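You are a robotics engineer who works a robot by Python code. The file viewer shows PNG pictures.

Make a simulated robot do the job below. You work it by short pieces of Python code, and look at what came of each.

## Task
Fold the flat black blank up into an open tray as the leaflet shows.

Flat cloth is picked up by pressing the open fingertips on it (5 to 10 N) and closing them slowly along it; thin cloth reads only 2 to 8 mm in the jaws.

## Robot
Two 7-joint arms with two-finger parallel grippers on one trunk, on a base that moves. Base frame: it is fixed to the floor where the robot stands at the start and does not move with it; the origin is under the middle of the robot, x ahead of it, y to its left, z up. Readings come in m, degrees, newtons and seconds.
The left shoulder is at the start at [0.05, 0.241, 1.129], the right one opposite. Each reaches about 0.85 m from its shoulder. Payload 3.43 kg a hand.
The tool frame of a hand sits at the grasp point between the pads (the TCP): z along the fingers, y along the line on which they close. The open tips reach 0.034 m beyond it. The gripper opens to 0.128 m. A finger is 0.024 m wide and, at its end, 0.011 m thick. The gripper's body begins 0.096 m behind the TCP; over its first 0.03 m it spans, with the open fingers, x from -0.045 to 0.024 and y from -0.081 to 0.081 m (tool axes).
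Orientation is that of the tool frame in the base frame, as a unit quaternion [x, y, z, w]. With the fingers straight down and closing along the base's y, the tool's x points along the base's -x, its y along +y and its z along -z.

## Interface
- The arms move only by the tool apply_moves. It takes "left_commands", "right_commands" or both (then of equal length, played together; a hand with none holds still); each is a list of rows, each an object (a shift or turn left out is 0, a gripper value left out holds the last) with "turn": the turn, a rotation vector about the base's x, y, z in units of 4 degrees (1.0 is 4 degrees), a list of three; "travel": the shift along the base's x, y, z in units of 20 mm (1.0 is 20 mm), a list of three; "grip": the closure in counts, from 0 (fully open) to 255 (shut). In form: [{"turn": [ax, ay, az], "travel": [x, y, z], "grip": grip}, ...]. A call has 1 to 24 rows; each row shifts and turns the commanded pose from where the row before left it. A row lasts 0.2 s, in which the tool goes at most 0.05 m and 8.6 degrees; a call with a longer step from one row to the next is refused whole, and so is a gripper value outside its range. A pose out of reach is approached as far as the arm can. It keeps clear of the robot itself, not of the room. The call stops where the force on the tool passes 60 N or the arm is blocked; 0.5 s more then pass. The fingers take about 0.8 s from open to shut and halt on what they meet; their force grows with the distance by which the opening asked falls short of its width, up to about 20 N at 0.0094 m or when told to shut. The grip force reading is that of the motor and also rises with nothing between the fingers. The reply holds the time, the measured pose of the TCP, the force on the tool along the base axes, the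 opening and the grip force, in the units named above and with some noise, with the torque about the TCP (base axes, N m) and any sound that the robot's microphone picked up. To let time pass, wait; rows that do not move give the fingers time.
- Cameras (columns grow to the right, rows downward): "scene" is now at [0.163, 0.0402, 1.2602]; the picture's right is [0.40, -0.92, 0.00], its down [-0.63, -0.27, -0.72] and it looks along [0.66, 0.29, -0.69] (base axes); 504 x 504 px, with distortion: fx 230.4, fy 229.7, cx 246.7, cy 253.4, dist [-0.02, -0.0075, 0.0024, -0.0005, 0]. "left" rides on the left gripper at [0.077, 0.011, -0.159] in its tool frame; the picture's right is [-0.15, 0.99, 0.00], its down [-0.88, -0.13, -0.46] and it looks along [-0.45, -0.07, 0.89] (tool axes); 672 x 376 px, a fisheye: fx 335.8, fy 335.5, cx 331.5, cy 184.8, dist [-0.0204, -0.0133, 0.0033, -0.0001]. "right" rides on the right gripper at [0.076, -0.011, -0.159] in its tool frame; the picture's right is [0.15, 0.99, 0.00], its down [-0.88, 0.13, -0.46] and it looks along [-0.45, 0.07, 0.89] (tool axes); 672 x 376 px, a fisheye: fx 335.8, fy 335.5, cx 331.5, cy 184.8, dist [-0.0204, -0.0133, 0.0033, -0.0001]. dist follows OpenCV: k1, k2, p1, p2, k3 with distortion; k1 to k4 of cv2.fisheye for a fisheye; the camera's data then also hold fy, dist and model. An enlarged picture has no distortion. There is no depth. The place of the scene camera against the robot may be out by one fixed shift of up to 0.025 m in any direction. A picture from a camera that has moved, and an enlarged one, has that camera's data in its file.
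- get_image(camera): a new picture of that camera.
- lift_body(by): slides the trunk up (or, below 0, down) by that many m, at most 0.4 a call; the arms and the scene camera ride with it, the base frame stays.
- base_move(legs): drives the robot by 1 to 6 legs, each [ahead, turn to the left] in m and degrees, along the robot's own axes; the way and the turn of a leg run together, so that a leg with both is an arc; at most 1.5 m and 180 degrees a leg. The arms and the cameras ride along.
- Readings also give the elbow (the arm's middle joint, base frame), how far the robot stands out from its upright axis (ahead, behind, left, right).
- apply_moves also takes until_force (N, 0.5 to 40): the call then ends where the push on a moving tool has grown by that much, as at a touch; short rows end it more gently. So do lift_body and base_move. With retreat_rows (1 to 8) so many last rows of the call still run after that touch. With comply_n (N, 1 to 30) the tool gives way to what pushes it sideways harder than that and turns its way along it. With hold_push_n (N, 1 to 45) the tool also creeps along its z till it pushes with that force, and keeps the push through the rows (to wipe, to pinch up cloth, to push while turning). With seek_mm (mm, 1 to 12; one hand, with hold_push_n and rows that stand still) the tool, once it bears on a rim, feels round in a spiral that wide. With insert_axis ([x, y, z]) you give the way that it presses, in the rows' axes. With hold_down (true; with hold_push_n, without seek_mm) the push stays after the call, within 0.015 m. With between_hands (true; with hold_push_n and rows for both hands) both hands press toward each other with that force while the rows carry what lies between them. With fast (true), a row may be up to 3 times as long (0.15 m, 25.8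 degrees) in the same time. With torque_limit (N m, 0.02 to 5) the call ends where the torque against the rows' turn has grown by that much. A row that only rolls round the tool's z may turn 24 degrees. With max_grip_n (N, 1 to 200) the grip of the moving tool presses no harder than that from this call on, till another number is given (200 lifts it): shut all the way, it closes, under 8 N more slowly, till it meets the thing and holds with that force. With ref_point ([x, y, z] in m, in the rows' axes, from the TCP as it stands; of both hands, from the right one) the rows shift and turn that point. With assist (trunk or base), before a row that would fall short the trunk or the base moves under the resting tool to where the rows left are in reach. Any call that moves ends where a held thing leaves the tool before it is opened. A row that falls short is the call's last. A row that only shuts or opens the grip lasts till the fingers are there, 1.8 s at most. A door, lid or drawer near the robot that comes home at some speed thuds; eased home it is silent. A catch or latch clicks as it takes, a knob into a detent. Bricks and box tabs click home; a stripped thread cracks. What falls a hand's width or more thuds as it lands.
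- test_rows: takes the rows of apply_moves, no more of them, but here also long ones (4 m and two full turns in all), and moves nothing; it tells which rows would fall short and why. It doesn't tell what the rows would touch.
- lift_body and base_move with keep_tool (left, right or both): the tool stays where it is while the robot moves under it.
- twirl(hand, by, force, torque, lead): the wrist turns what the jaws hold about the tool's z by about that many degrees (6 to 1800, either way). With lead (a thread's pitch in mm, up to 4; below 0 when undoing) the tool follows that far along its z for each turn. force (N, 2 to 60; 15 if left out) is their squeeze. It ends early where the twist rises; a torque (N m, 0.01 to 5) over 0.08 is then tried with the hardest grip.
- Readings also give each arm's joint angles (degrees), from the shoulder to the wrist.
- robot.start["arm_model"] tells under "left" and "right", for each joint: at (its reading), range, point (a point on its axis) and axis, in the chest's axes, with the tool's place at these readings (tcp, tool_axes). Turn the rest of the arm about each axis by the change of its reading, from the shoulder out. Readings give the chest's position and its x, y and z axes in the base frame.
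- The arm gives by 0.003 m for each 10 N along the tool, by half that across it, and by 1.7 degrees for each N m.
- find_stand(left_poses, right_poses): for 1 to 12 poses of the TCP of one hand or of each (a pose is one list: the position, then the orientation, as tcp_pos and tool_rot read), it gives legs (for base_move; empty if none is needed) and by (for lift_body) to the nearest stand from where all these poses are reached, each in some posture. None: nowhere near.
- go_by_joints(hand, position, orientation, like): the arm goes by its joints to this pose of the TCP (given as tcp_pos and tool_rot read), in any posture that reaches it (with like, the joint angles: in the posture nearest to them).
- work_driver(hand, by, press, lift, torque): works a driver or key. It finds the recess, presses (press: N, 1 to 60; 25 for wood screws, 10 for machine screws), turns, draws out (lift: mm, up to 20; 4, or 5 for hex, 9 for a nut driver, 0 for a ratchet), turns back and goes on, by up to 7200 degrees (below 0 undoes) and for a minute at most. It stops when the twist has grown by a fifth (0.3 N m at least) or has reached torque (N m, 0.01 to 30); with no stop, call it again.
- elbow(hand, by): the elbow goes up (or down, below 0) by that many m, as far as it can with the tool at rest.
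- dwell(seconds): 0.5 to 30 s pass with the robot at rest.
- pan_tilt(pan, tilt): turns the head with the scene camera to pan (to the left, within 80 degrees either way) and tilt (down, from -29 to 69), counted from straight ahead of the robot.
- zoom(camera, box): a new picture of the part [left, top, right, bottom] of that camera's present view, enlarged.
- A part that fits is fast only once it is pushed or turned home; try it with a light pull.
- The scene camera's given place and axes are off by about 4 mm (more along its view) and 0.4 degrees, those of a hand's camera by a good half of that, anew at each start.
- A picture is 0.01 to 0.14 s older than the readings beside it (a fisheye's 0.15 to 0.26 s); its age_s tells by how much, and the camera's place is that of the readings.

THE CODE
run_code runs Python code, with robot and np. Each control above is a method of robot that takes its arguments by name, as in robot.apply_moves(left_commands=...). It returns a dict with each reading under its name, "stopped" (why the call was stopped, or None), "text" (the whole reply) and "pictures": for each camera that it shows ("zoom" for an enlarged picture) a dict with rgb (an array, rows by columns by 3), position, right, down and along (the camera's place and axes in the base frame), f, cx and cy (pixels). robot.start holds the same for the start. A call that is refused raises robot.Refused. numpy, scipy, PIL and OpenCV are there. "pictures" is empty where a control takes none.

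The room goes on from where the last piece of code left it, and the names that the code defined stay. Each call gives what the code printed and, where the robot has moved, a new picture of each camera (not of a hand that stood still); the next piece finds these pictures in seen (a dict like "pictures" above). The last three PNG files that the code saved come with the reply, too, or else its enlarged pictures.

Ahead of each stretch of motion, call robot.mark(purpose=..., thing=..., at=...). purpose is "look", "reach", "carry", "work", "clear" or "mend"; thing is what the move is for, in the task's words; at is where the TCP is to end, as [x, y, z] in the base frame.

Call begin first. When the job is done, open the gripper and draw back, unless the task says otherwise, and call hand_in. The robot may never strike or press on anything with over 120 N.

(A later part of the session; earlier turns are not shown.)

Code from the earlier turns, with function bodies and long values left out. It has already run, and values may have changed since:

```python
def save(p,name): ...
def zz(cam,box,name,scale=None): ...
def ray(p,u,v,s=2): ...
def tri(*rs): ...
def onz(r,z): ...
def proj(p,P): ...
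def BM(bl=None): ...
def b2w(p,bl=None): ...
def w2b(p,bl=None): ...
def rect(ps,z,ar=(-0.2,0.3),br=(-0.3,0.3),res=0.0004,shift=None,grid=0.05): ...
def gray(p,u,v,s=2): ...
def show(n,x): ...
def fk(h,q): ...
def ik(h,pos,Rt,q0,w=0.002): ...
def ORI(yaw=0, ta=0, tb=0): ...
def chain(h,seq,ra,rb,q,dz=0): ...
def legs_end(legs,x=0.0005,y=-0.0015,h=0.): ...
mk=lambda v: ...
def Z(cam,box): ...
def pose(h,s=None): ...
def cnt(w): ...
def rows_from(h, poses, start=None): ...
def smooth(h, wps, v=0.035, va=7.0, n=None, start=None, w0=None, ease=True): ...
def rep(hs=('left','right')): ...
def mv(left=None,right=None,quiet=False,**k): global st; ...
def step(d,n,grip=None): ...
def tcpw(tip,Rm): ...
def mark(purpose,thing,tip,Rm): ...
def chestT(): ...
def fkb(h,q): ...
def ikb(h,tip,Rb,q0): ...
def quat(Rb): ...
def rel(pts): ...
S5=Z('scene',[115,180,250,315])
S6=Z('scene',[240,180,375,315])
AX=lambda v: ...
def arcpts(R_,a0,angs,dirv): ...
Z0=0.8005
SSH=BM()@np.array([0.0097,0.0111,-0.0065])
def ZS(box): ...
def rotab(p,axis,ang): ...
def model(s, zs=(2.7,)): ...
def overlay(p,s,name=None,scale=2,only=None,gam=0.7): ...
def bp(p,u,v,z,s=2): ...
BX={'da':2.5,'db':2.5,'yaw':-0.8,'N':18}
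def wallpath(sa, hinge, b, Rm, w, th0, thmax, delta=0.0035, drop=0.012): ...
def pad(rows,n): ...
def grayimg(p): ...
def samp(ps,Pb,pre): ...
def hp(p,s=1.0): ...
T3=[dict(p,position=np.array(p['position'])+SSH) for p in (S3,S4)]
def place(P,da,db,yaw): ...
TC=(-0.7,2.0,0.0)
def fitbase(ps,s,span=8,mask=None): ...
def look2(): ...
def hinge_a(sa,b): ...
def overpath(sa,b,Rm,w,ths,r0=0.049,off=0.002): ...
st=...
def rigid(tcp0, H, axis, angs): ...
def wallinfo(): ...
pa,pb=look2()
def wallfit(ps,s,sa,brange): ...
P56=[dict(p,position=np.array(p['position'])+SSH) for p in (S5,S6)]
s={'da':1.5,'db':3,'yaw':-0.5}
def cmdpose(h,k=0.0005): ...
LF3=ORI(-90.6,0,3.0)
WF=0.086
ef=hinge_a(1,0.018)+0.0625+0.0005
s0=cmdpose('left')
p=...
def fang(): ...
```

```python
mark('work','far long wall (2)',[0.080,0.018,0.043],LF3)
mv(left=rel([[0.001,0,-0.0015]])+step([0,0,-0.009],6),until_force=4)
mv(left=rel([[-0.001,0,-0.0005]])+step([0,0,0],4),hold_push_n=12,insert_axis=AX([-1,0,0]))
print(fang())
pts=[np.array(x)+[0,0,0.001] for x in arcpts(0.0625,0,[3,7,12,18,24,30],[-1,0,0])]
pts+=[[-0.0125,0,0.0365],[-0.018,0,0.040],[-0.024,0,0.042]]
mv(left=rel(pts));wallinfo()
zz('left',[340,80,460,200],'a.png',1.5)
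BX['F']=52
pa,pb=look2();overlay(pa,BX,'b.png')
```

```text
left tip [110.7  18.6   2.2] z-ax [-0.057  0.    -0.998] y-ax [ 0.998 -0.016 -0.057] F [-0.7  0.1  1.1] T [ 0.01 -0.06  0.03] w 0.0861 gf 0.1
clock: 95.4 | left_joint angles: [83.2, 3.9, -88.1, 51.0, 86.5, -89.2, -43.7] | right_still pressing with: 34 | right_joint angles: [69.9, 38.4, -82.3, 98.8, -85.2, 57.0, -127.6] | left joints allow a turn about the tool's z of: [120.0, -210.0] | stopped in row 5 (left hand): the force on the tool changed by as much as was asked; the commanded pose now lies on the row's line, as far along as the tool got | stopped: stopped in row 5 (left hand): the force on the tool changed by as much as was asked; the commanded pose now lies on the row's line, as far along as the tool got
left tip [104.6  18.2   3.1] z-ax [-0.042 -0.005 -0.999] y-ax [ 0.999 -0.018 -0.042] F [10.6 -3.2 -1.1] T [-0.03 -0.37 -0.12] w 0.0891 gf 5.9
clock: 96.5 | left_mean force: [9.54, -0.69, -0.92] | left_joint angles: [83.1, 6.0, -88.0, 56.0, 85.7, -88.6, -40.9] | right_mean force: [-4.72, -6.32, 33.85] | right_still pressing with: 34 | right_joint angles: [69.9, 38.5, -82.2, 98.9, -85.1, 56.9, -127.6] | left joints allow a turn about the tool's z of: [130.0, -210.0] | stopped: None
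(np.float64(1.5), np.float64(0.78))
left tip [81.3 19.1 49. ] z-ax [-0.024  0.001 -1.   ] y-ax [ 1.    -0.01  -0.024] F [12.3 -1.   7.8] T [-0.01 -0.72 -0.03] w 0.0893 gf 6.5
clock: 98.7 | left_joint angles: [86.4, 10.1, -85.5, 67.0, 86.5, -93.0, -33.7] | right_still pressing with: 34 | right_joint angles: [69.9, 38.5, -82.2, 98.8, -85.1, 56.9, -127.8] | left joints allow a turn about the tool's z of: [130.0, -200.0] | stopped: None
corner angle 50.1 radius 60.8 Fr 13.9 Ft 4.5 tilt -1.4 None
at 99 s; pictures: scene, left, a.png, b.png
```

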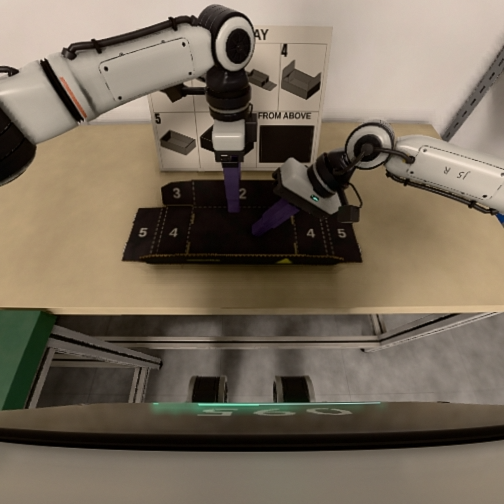

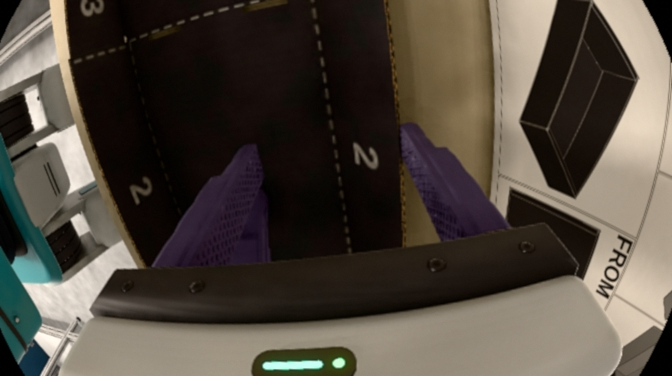

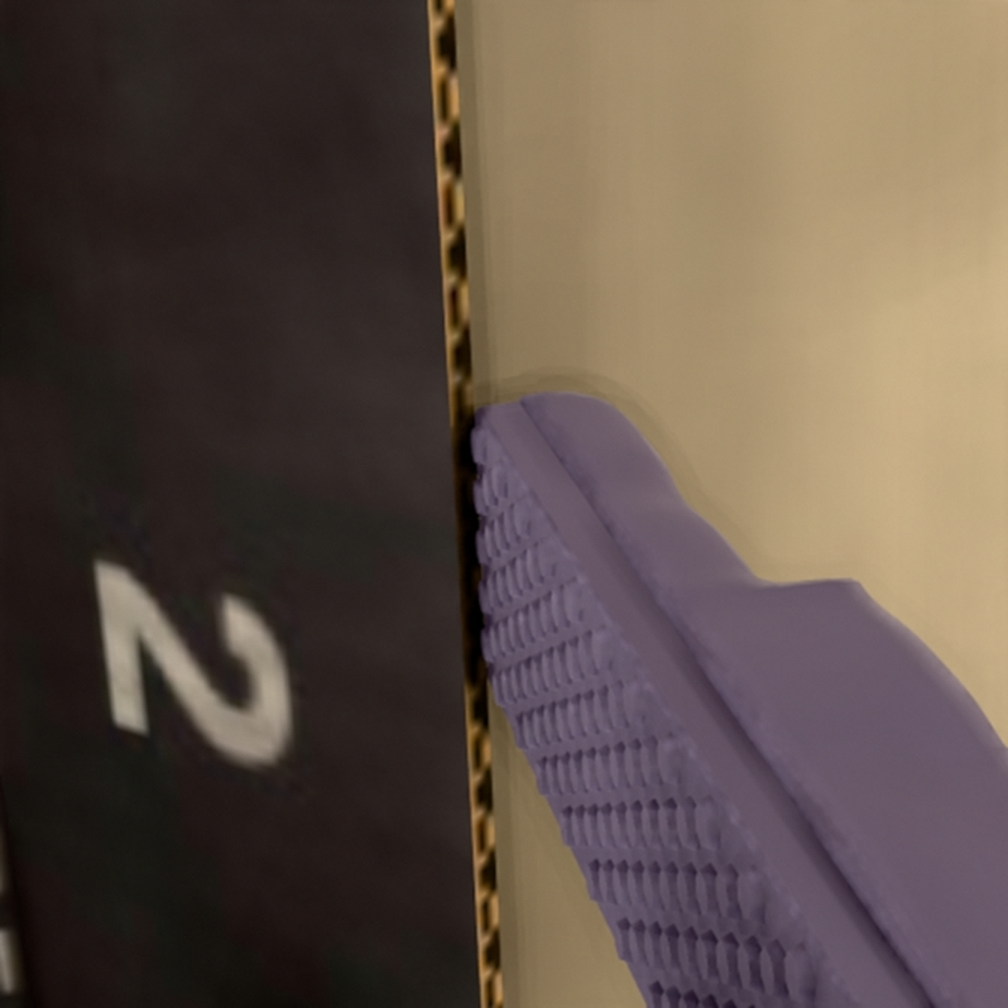

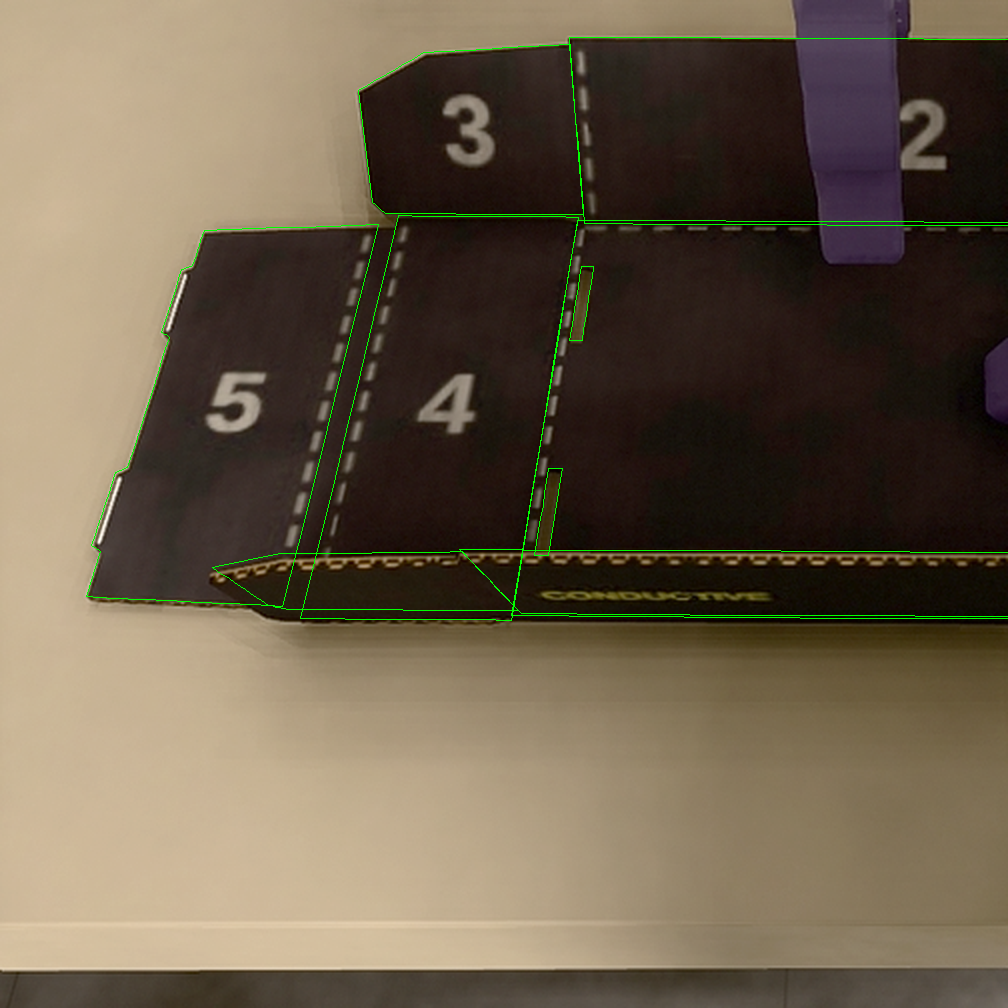

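```python
s0=cmdpose('left',0.00055);print(s0[0])
Rm=ORI(-90.6,0,2.6)
wp=overpath(1,0.018,Rm,WF,[66,73,81,90,100,110,119,126])
wp=[(t-[0,0,dz],R_,w) for (t,R_,w),dz in zip(wp,[0.0,0.002,0.002,0.001,0,0,0,0])]
print(np.array([x[0] for x in wp]))
mark('work','far long wall (2)',overpath(1,0.018,Rm,WF,[135])[0][0],Rm)
mv(left=rows_from('left',wp,start=(s0[0],Rm)))
wp2=overpath(1,0.018,Rm,WF,[131,136,141,146,151,156])
mv(left=rows_from('left',wp2,start=(wp[-1][0],Rm)),until_force=8);wallinfo()
BX['F']=135
pa,pb=look2();overlay(pa,BX,'a.png');overlay(pb,BX,'b.png')
```

```text
[0.0745 0.0197 0.0447]
[[0.0686 0.0185 0.0454]
 [0.0615 0.0185 0.0458]
 [0.053  0.0185 0.0479]
 [0.0433 0.0185 0.0514]
 [0.0348 0.0185 0.0515]
 [0.0266 0.0185 0.0492]
 [0.0196 0.0185 0.0459]
 [0.0146 0.0185 0.0426]]
left tip [18.3 18.7 42.6] z-ax [-0.052  0.007 -0.999] y-ax [ 0.999 -0.01  -0.052] F [4.4 2.6 1.9] T [ 0.08 -0.26  0.07] w 0.0872 gf 1.9
clock: 100.9 | left_joint angles: [85.5, 15.5, -86.2, 84.1, 88.1, -93.5, -21.9] | right_still pressing with: 34 | right_joint angles: [70.0, 38.5, -82.2, 98.9, -85.1, 57.0, -127.6] | left joints allow a turn about the tool's z of: [150.0, -190.0] | stopped: None
left tip [ 9.7 19.  37. ] z-ax [-0.036 -0.001 -0.999] y-ax [ 0.999 -0.007 -0.036] F [4.2 1.  2.3] T [ 0.01 -0.27 -0.02] w 0.087 gf 1.9
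clock: 102.5 | left_joint angles: [84.6, 16.7, -86.3, 87.6, 86.8, -92.6, -19.6] | right_still pressing with: 34 | right_joint angles: [70.0, 38.5, -82.2, 98.9, -85.1, 56.9, -127.5] | left joints allow a turn about the tool's z of: [150.0, -190.0] | stopped in row 6 (left hand): the force on the tool changed by as much as was asked; the commanded pose now lies on the row's line, as far along as the tool got | stopped: stopped in row 6 (left hand): the force on the tool changed by as much as was asked; the commanded pose now lies on the row's line, as far along as the tool got
corner angle 134.7 radius 48.1 Fr -1.3 Ft 4.6 tilt -2.0 stopped in row 6 (left hand): the force on the tool changed by as much as was asked; the commanded pose now lies on the row's line, as far along as the tool got
at 103 s; pictures: scene, left, a.png, b.png
```

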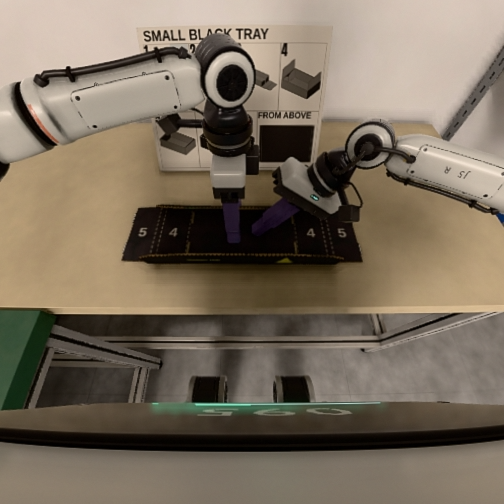

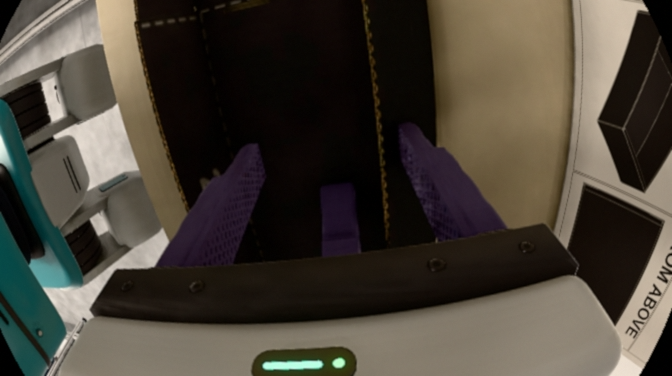

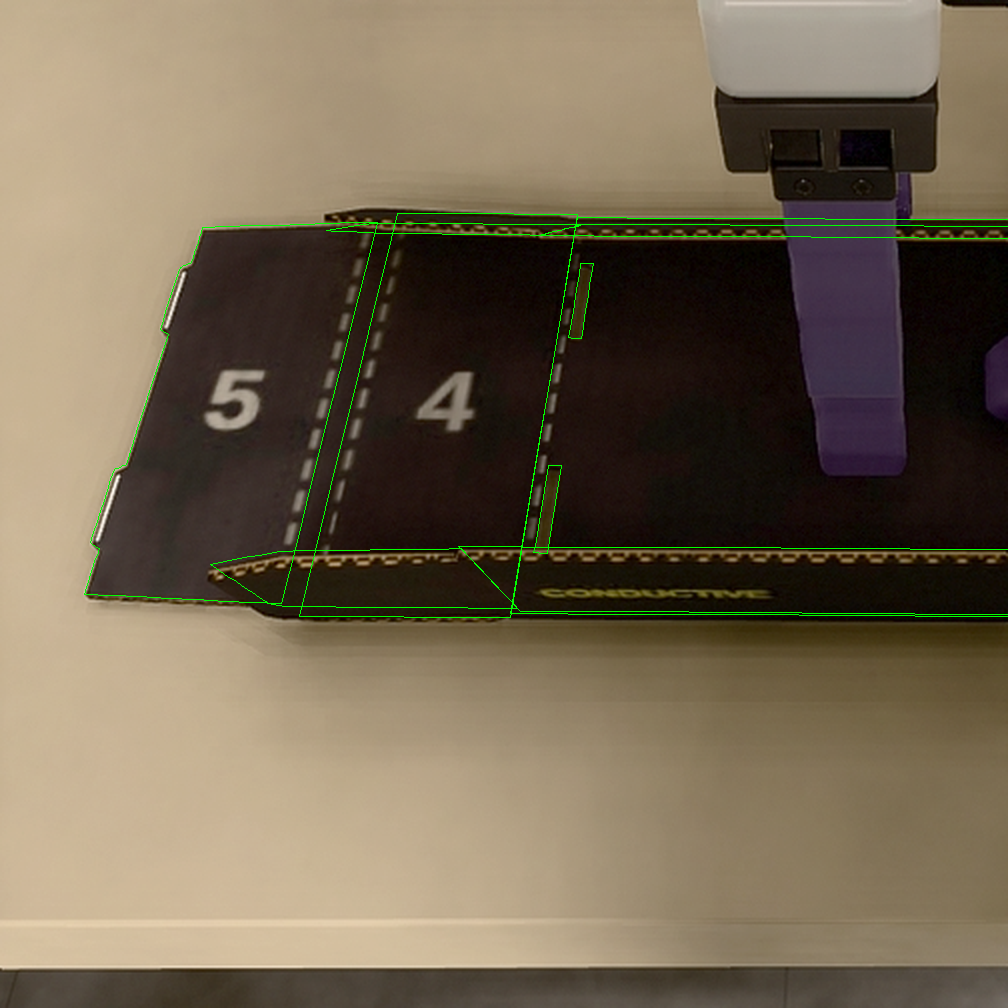

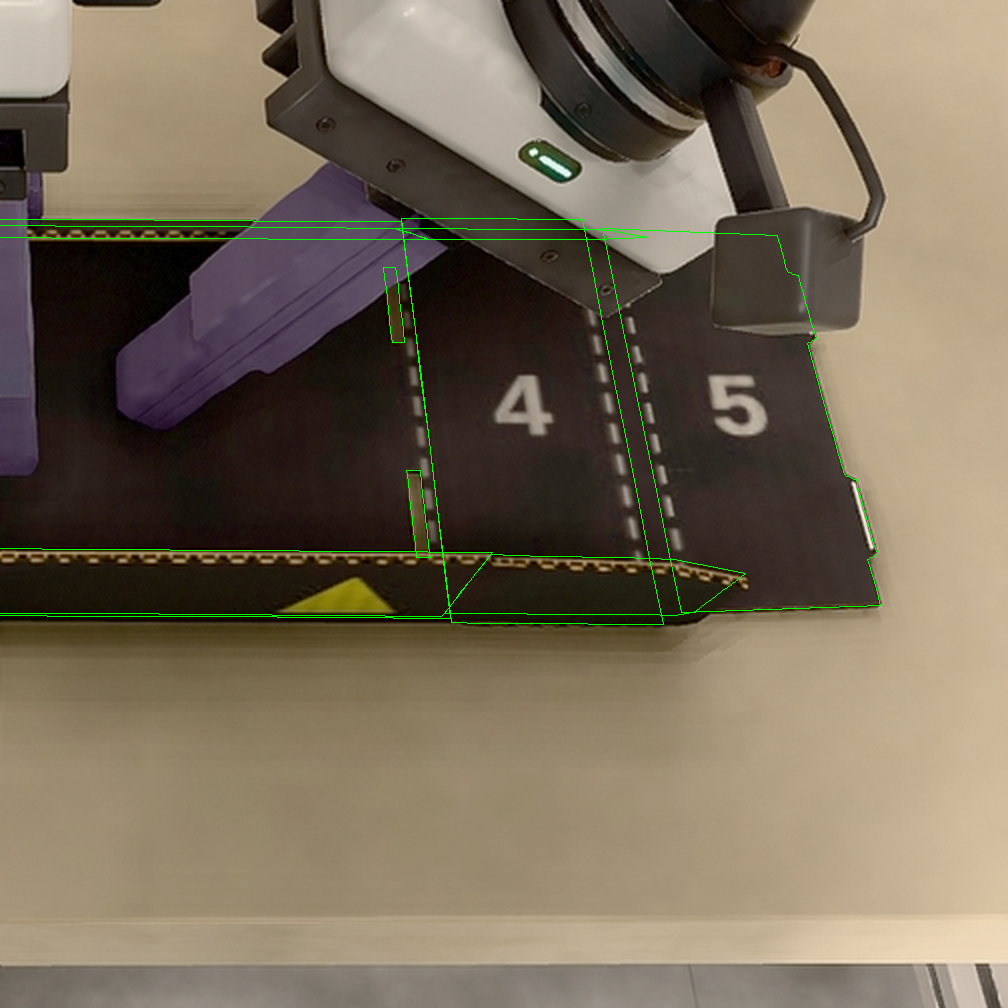

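```python
st=robot.dwell(seconds=2.5)
pf=Z('right',[280,95,380,195])
t,Rm=pose('right')
def intool(p,u,v,s,xt):
    o,d=gray(p,u,v,s);o=w2b(o)-[0,0,Z0];d=d@BM()
    o=(o-t)@Rm;d=d@Rm;return np.round((o+d*(xt-o[0])/d[0])*1000,1)
for n,(u,v) in {'tip mid':(540,435),'tip round L':(440,417),'L corner':(362,462),'L understep':(328,682),'L step':(245,682),'R corner':(703,490),'R under':(742,738),'R step':(838,760),'R low':(890,950),'L low':(188,950)}.items(): print(n,intool(pf,u,v,1.5,0.012))
```

```text
tip mid [12.   0.5 -1.9]
tip round L [12.  -5.7 -1.2]
L corner [ 12.  -10.1 -11.2]
L understep [ 12.  -10.3 -43.7]
L step [ 12.  -14.4 -45.1]
R corner [12.  10.3 -7.8]
R under [ 12.   10.5 -43.8]
R step [ 12.   15.2 -44.9]
R low [ 12.   15.8 -64.9]
L low [ 12.  -14.6 -73.2]
at 105 s; pictures: scene, 206_zoom.png
```

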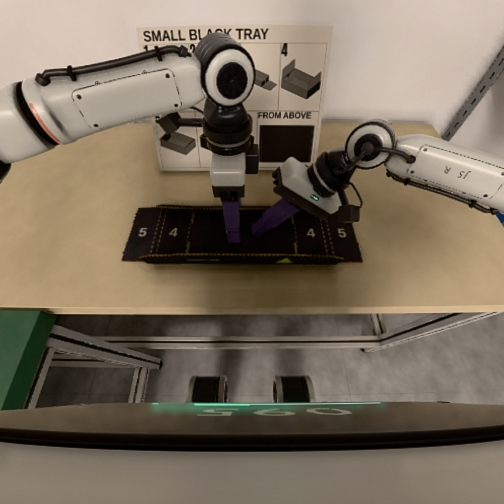

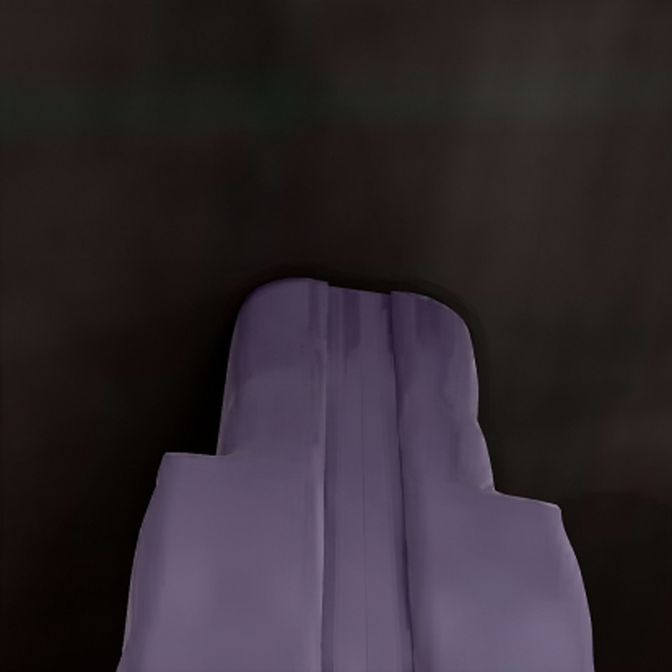

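```python
def bx2b(P): return place(np.asarray(P,float),BX['da'],BX['db'],BX['yaw'])
def earpath(sa,sb,wall,block,psis,ztip=0.026,r0=0.046,off=0.001):
    # tip-centre positions (blank frame) that hold the ear at the angles psis; block=(alo,ahi,blo,bhi) about the tip centre
    t=np.radians(wall);up=np.array([sa*np.cos(t),0,np.sin(t)]);nw=np.array([sa*np.sin(t),0,-np.cos(t)]);eb=np.array([0,sb,0.])
    h0=np.array([sa*0.0785,sb*0.1193,0.0012]);out=[]
    for ps in np.radians(psis):
        e=np.cos(ps)*eb-np.sin(ps)*nw;n=np.cos(ps)*nw+np.sin(ps)*eb
        zc=0.060 if n[2]<0 else ztip
        u=(zc-h0[2]-r0*e[2])/up[2];C=h0+u*up+r0*e+n*(0.0011-off)
        V=np.array([[x,y] for x in block[:2] for y in block[2:]]);d=V@n[:2]
        wgt=np.exp(-(d-d.min())/0.003);v=(V*wgt[:,None]).sum(0)/wgt.sum()
        c=C[:2]-v;nn=n[:2]/np.linalg.norm(n[:2]);c=c+nn*((v@n[:2]-d.min())/np.linalg.norm(n[:2]))
        out.append([c[0],c[1],ztip])
    return bx2b(out)
LV=ORI(-90.6)
blk=(WF/2,WF/2+0.0105,-0.012,0.012)
ep=earpath(1,1,78,blk,[0,15,30,45,60,75,90,105,120,130,138]);print(ep*1000)
Rm=ORI(-90.6,0,2.6)
back=overpath(1,0.018,Rm,WF,[122,108,94,80,70],off=-0.001)
s0=cmdpose('left')
start=ep[0]+[0.005,0,0.004]
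wps=[(t,R_,None) for t,R_,_ in back[:4]]+[(back[4][0]+[0,0.006,-0.002],LV,None),([start[0]+0.001,0.10,0.036],LV,None),(start,LV,None)]
p=smooth('left',wps,v=0.022,start=s0)
mark('reach','far left ear (3)',start,LV)
rows=rows_from('left',p,start=s0);print(len(rows),robot.test_rows(left_commands=rows)['text'])
mv(left=rows)
BX['F']=78
pa,pb=look2();print(fitbase([pa,pb],BX,4),BX);overlay(pa,BX,'a.png');overlay(pb,BX,'b.png')
```

```text
[[ 58.0245 169.2873  26.    ]
 [ 46.5935 177.4603  26.    ]
 [ 34.6154 175.3252  26.    ]
 [ 24.3374 168.6251  26.    ]
 [ 15.9361 159.496   26.    ]
 [  9.4414 148.5482  26.    ]
 [  5.2969 135.9376  26.    ]
 [ -2.8538 124.8643  26.    ]
 [  0.0455 113.6599  26.    ]
 [  4.0547 106.8497  26.    ]
 [  8.2465 102.0069  26.    ]]
13 every row is in reach
left tip [ 61.5 168.   30.4] z-ax [-0.011  0.001 -1.   ] y-ax [ 1.    -0.013 -0.011] F [ 0.6 -0.1  1.1] T [ 0.02 -0.01 -0.03] w 0.0862 gf 0.2
clock: 108.0 | left_joint angles: [83.8, 35.8, -85.2, 87.2, 85.6, -91.4, -39.4] | right_still pressing with: 34 | right_joint angles: [70.1, 38.6, -82.1, 99.0, -85.0, 57.1, -127.4] | left joints allow a turn about the tool's z of: [130.0, -210.0] | stopped: None
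0.4795983811557701 {'da': np.float64(7.8), 'db': np.float64(4.6), 'yaw': np.float64(-0.42), 'N': 78, 'F': 78}
at 108 s; pictures: scene, left, a.png, b.png
```

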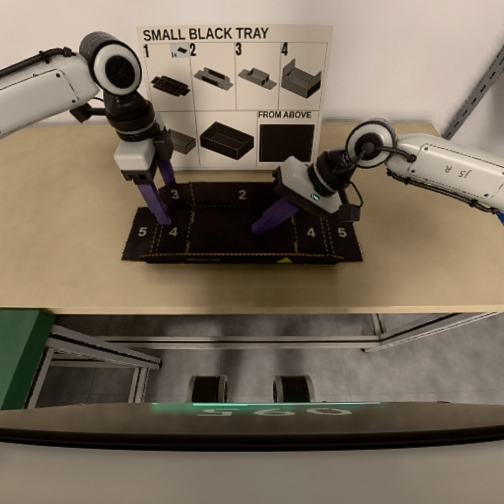

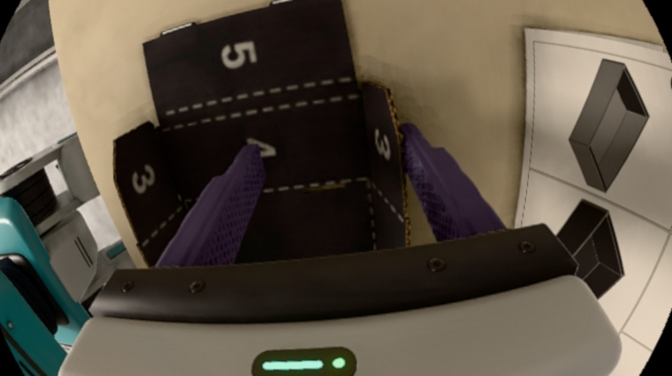

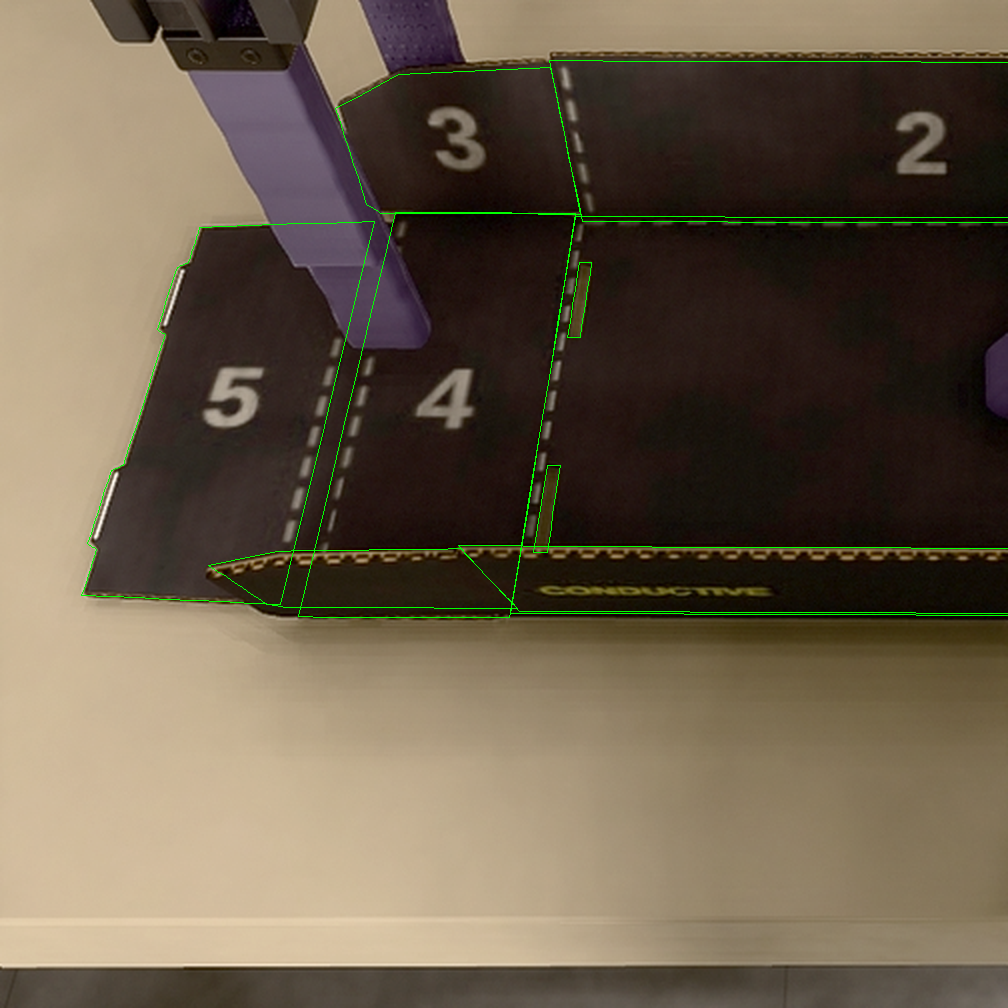

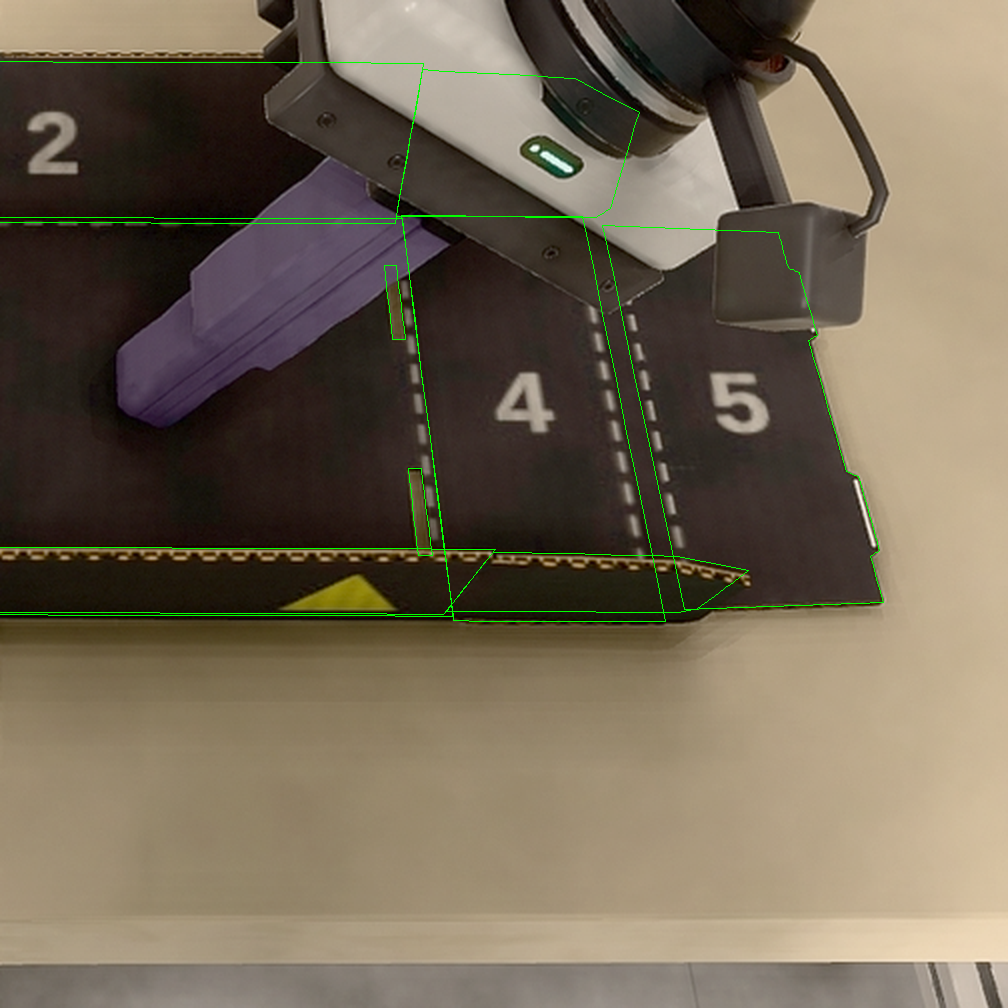

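```python
ep=earpath(1,1,78,blk,[5,18,32,46,60,75,90,104,117,128,136,140])
mark('work','far left ear (3)',ep[-1],LV)
poses=[(x,LV,None) for x in ep];rows=rows_from('left',poses+[poses[-1]]*3)
mv(left=rows)
BX['FL']=135
pa,pb=look2();overlay(pa,BX,'a.png')
overlay(Z('left',[230,0,530,300]),BX,'b.png',1.5)
```

```text
left tip [  9.9 100.6  25.6] z-ax [ 0.  0. -1.] y-ax [ 1.    -0.013  0.   ] F [0.  0.1 1. ] T [ 0.02 -0.02  0.04] w 0.0861 gf 0.0
clock: 111.0 | left_mean force: [-0.6, 0.18, 0.55] | left_joint angles: [82.5, 31.3, -85.8, 98.2, 83.9, -91.3, -23.9] | right_mean force: [-3.29, -4.92, 32.72] | right_still pressing with: 34 | right_joint angles: [69.9, 38.5, -82.2, 98.9, -85.2, 56.8, -127.6] | left joints allow a turn about the tool's z of: [140.0, -200.0] | stopped: None
at 111 s; pictures: scene, left, a.png, b.png
```

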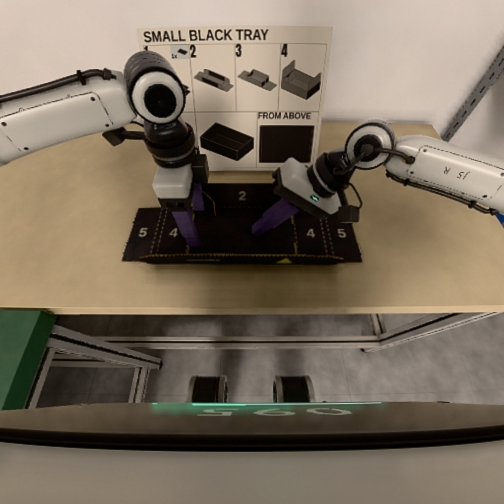

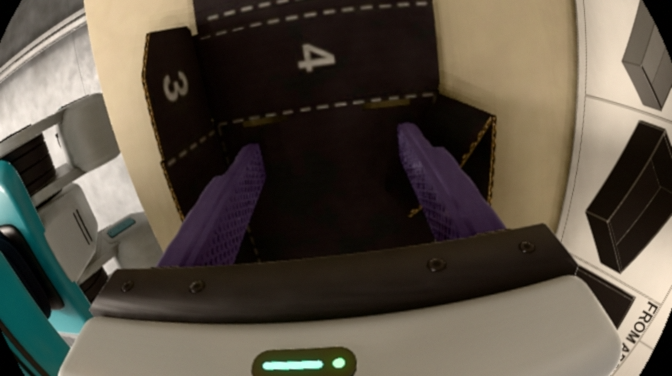

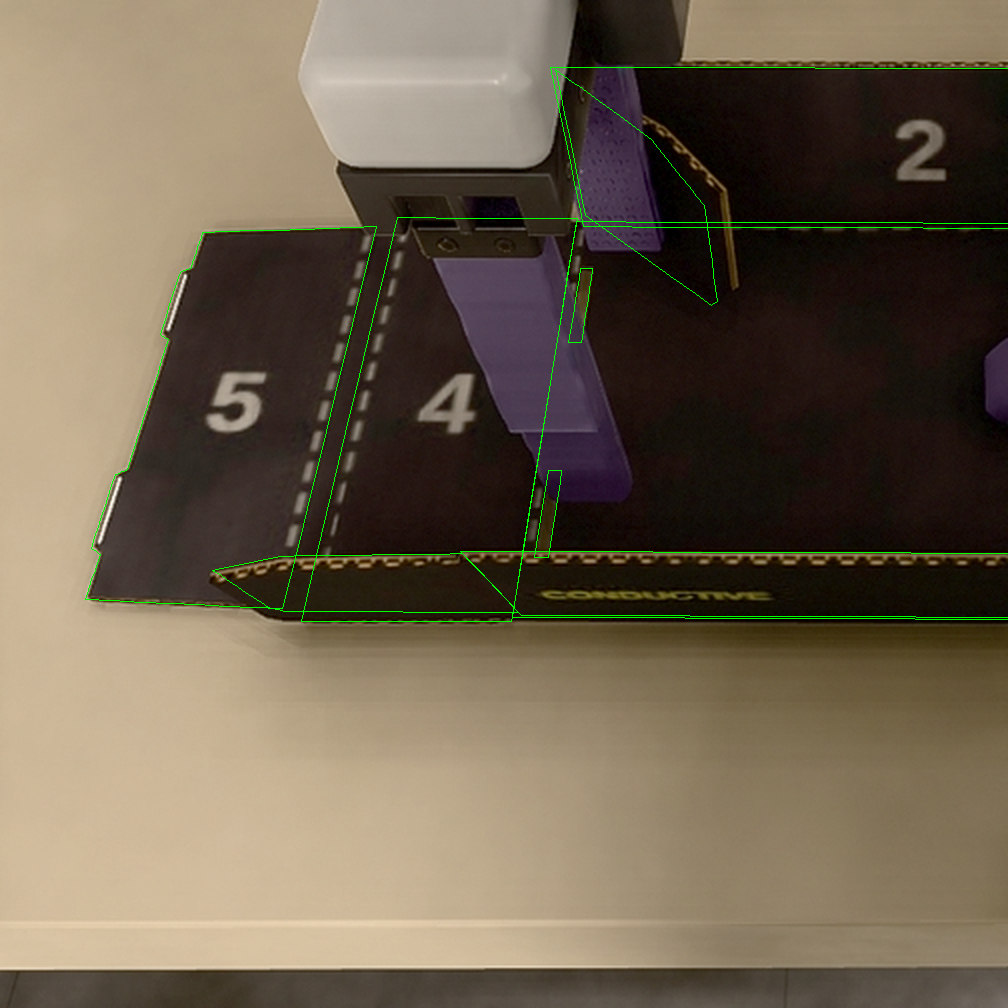

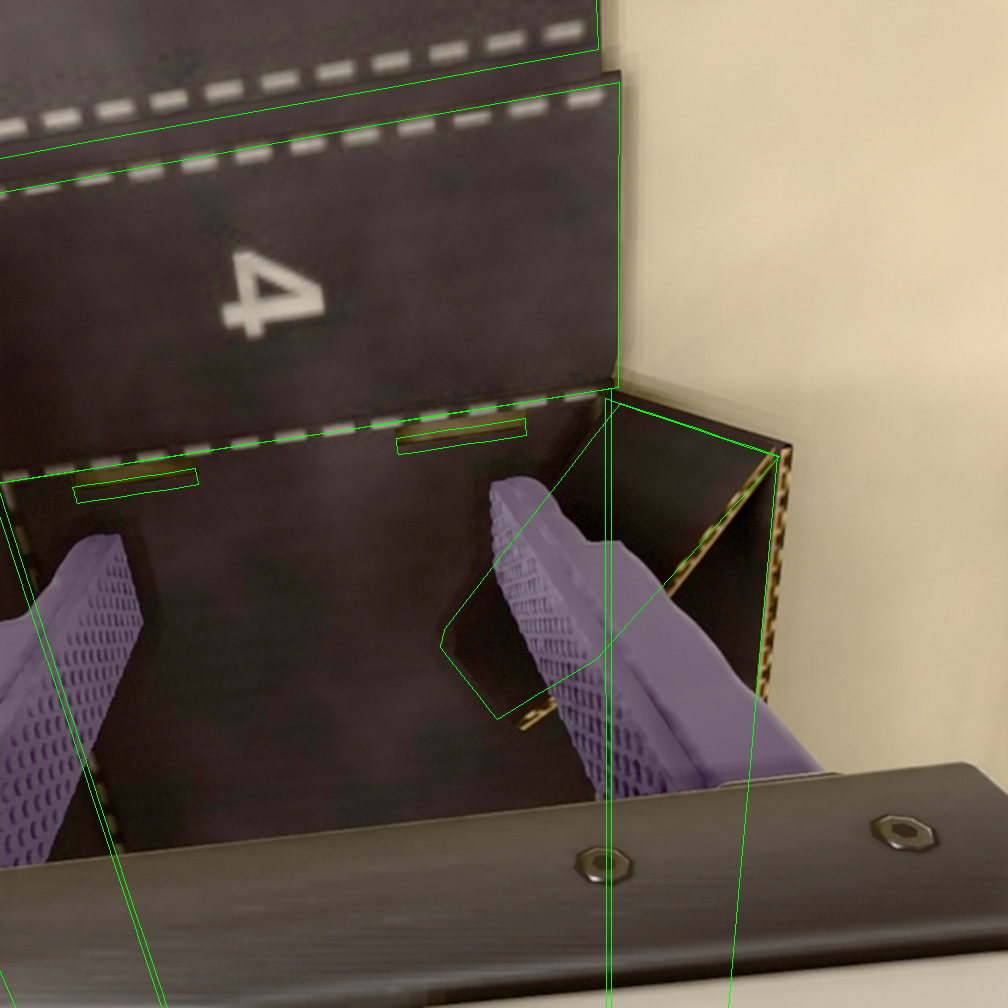

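```python
blkc=(-0.0105,0.0105,-0.012,0.012)
en=earpath(-1,1,78,blkc,[0,15,30,45,60,75,90,104,117,128,136,141]);print(en*1000)
start=en[0]+[-0.005,0.006,0.002]
mark('reach','near left ear (3)',start,LV)
wps=[([0.002,0.122,0.026],LV,WF),([0.004,0.150,0.027],LV,WF),([-0.010,0.185,0.028],LV,0.04),([-0.045,0.215,0.028],LV,0.0),([-0.085,0.218,0.028],LV,0.0),([start[0]-0.001,0.203,0.028],LV,0.0),(start,LV,0.0)]
rows=rows_from('left',smooth('left',wps,v=0.022));print(len(rows),robot.test_rows(left_commands=rows)['text'])
mv(left=rows)
BX['FL']=84
pa,pb=look2();overlay(pa,BX,'a.png')
overlay(Z('left',[280,0,600,320]),BX,'b.png',1.5)
```

```text
[[-92.5817 170.6403  26.    ]
 [-81.0316 178.5213  26.    ]
 [-69.189  176.0604  26.    ]
 [-59.2681 169.035   26.    ]
 [-51.3921 159.7028  26.    ]
 [-44.3889 149.0362  26.    ]
 [-35.2063 136.3188  26.    ]
 [-22.1027 125.8651  26.    ]
 [-23.4231 115.692   26.    ]
 [-27.7673 108.0531  26.    ]
 [-32.0397 103.2035  26.    ]
 [-35.0635 100.4891  26.    ]]
14 every row is in reach
left tip [-98.2 177.1  27.3] z-ax [-0.004  0.005 -1.   ] y-ax [ 1.    -0.013 -0.004] F [ 0.4 -0.7  0.5] T [ 0.    0.   -0.03] w 0.0 gf 14.0
clock: 114.2 | left_joint angles: [82.0, 52.7, -86.6, 127.1, 84.7, -90.9, -16.4] | right_still pressing with: 34 | right_joint angles: [70.1, 38.6, -82.1, 99.0, -85.1, 57.0, -127.4] | left joints allow a turn about the tool's z of: [150.0, -190.0] | stopped: None
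at 114 s; pictures: scene, left, a.png, b.png
```

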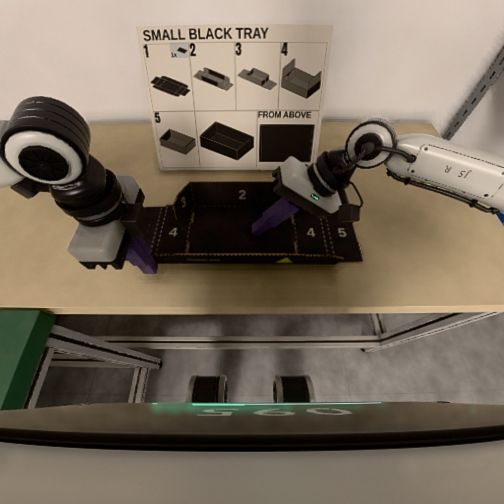

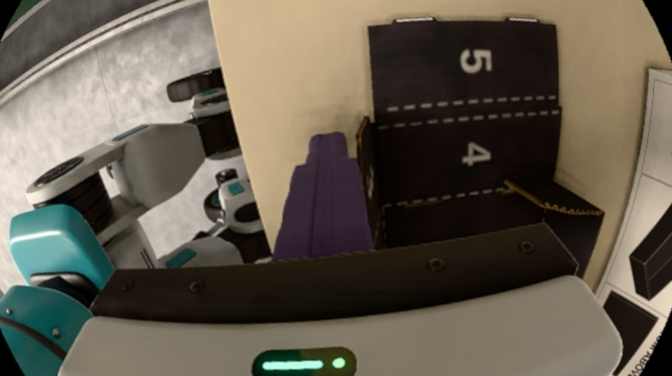

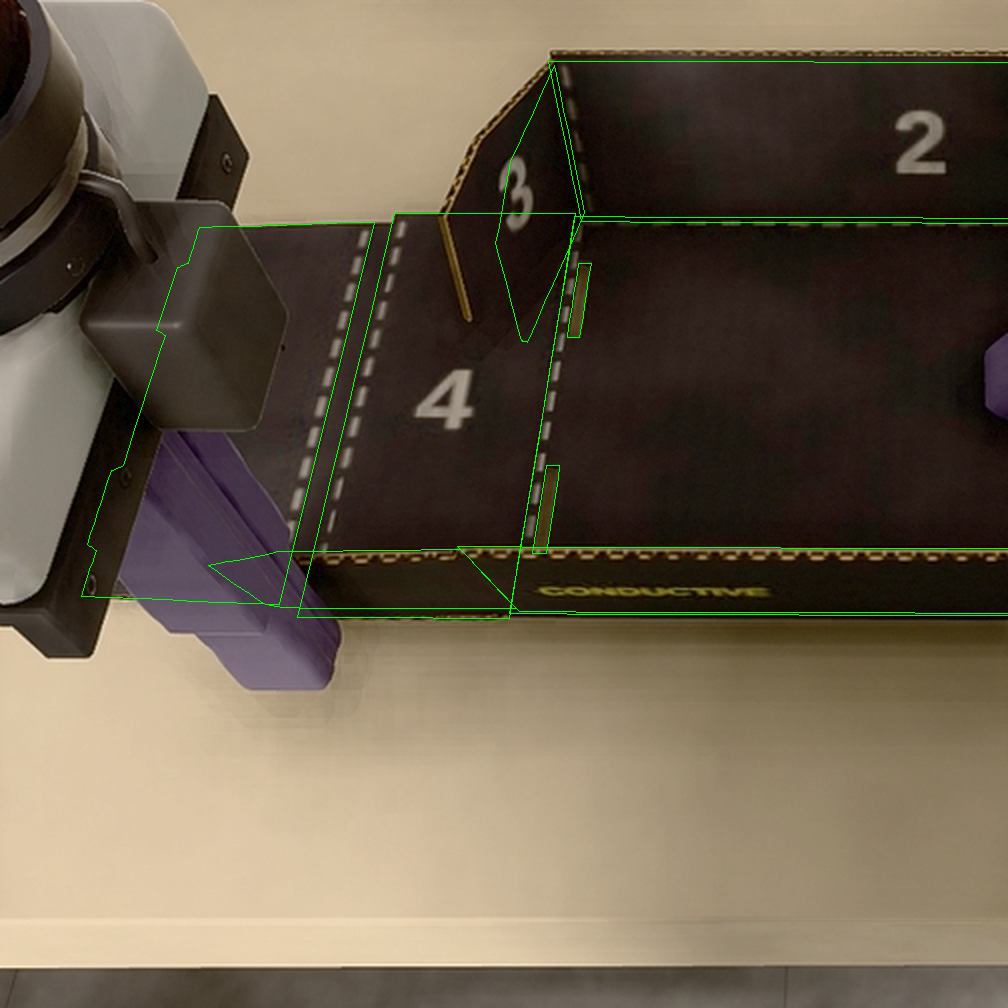

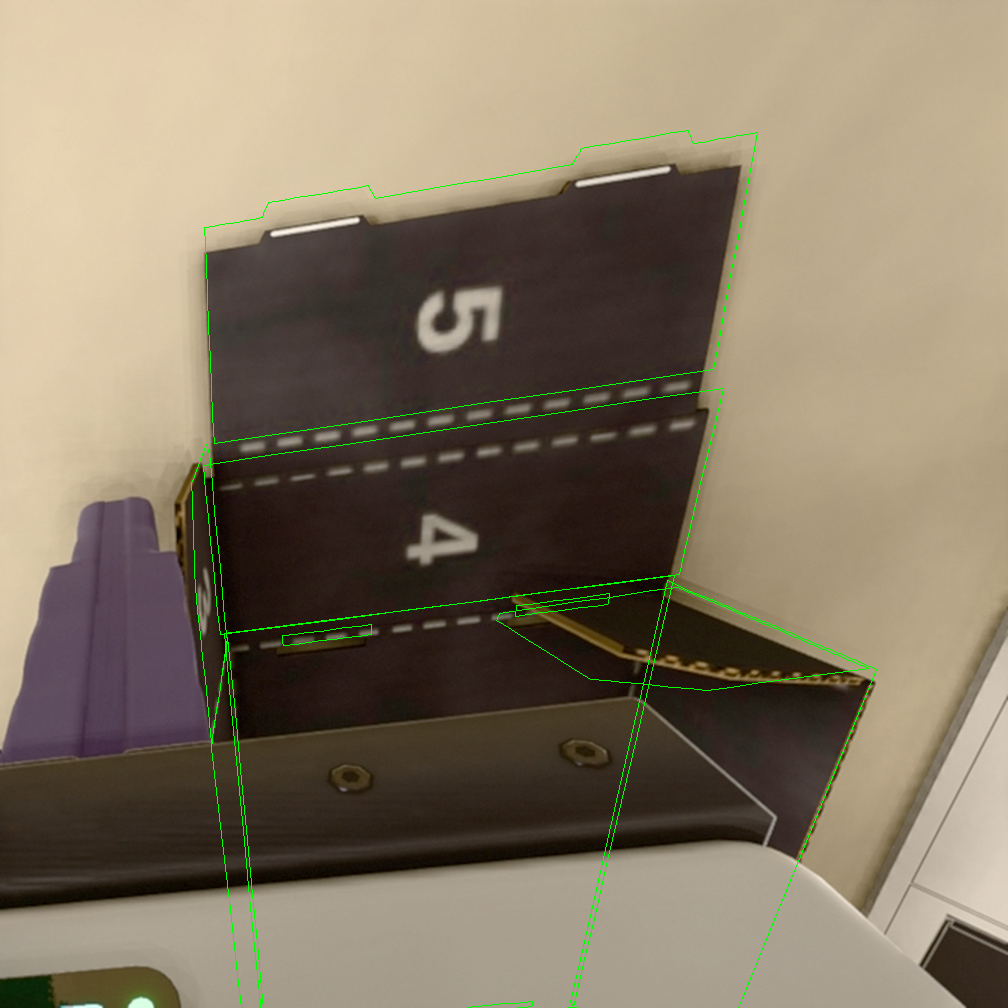

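```python
BX['FL']=68
en=earpath(-1,1,78,blkc,[5,20,36,52,68,84,100,114,127,138])
en2=earpath(-1,1,78,blkc,[145,151,157,162,167])
mark('work','near left ear (3)',en2[-1],LV)
mv(left=rows_from('left',[(x,LV,None) for x in en]))
mv(left=rows_from('left',[(x,LV,None) for x in en2],start=(en[-1],LV)),until_force=3)
st=robot.dwell(seconds=1.5);rep(['left'])
BX['NL']=160
pa,pb=look2();overlay(pa,BX,'a.png')
overlay(Z('left',[150,0,470,320]),BX,'b.png',1.5)
```

```text
left tip [-32.2 102.3  26.4] z-ax [ 0.003 -0.003 -1.   ] y-ax [ 1.    -0.005  0.003] F [0.6 0.9 0.2] T [0.   0.   0.03] w 0.0 gf 13.9
clock: 116.5 | left_joint angles: [82.4, 34.8, -86.6, 108.8, 83.9, -91.0, -16.3] | right_still pressing with: 34 | right_joint angles: [69.8, 38.5, -82.3, 98.8, -85.2, 56.8, -127.6] | left joints allow a turn about the tool's z of: [150.0, -190.0] | stopped: None
left tip [-53.3  89.   26.1] z-ax [ 0.003 -0.003 -1.   ] y-ax [ 1.    -0.005  0.003] F [0.8 0.5 0.7] T [ 0.02 -0.01  0.01] w 0.0 gf 13.9
clock: 117.9 | left_joint angles: [82.0, 33.4, -86.6, 112.2, 83.5, -91.4, -11.6] | right_still pressing with: 34 | right_joint angles: [69.8, 38.5, -82.3, 98.8, -85.2, 56.8, -127.6] | left joints allow a turn about the tool's z of: [160.0, -180.0] | stopped: None
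left tip [-53.3  89.1  26.1] z-ax [ 0.001 -0.002 -1.   ] y-ax [ 1.    -0.005  0.001] F [0.4 0.5 0.4] T [-0.   -0.01  0.04] w 0.0 gf 14.1
clock: 119.4 | left_mean force: [0.21, 0.54, 0.25] | left_joint angles: [82.0, 33.5, -86.6, 112.1, 83.6, -91.3, -11.7] | right_mean force: [-3.38, -4.76, 33.17] | right_still pressing with: 34 | right_joint angles: [69.8, 38.5, -82.3, 98.8, -85.2, 56.8, -127.6] | stopped: None
at 119 s; pictures: scene, left, a.png, b.png
```

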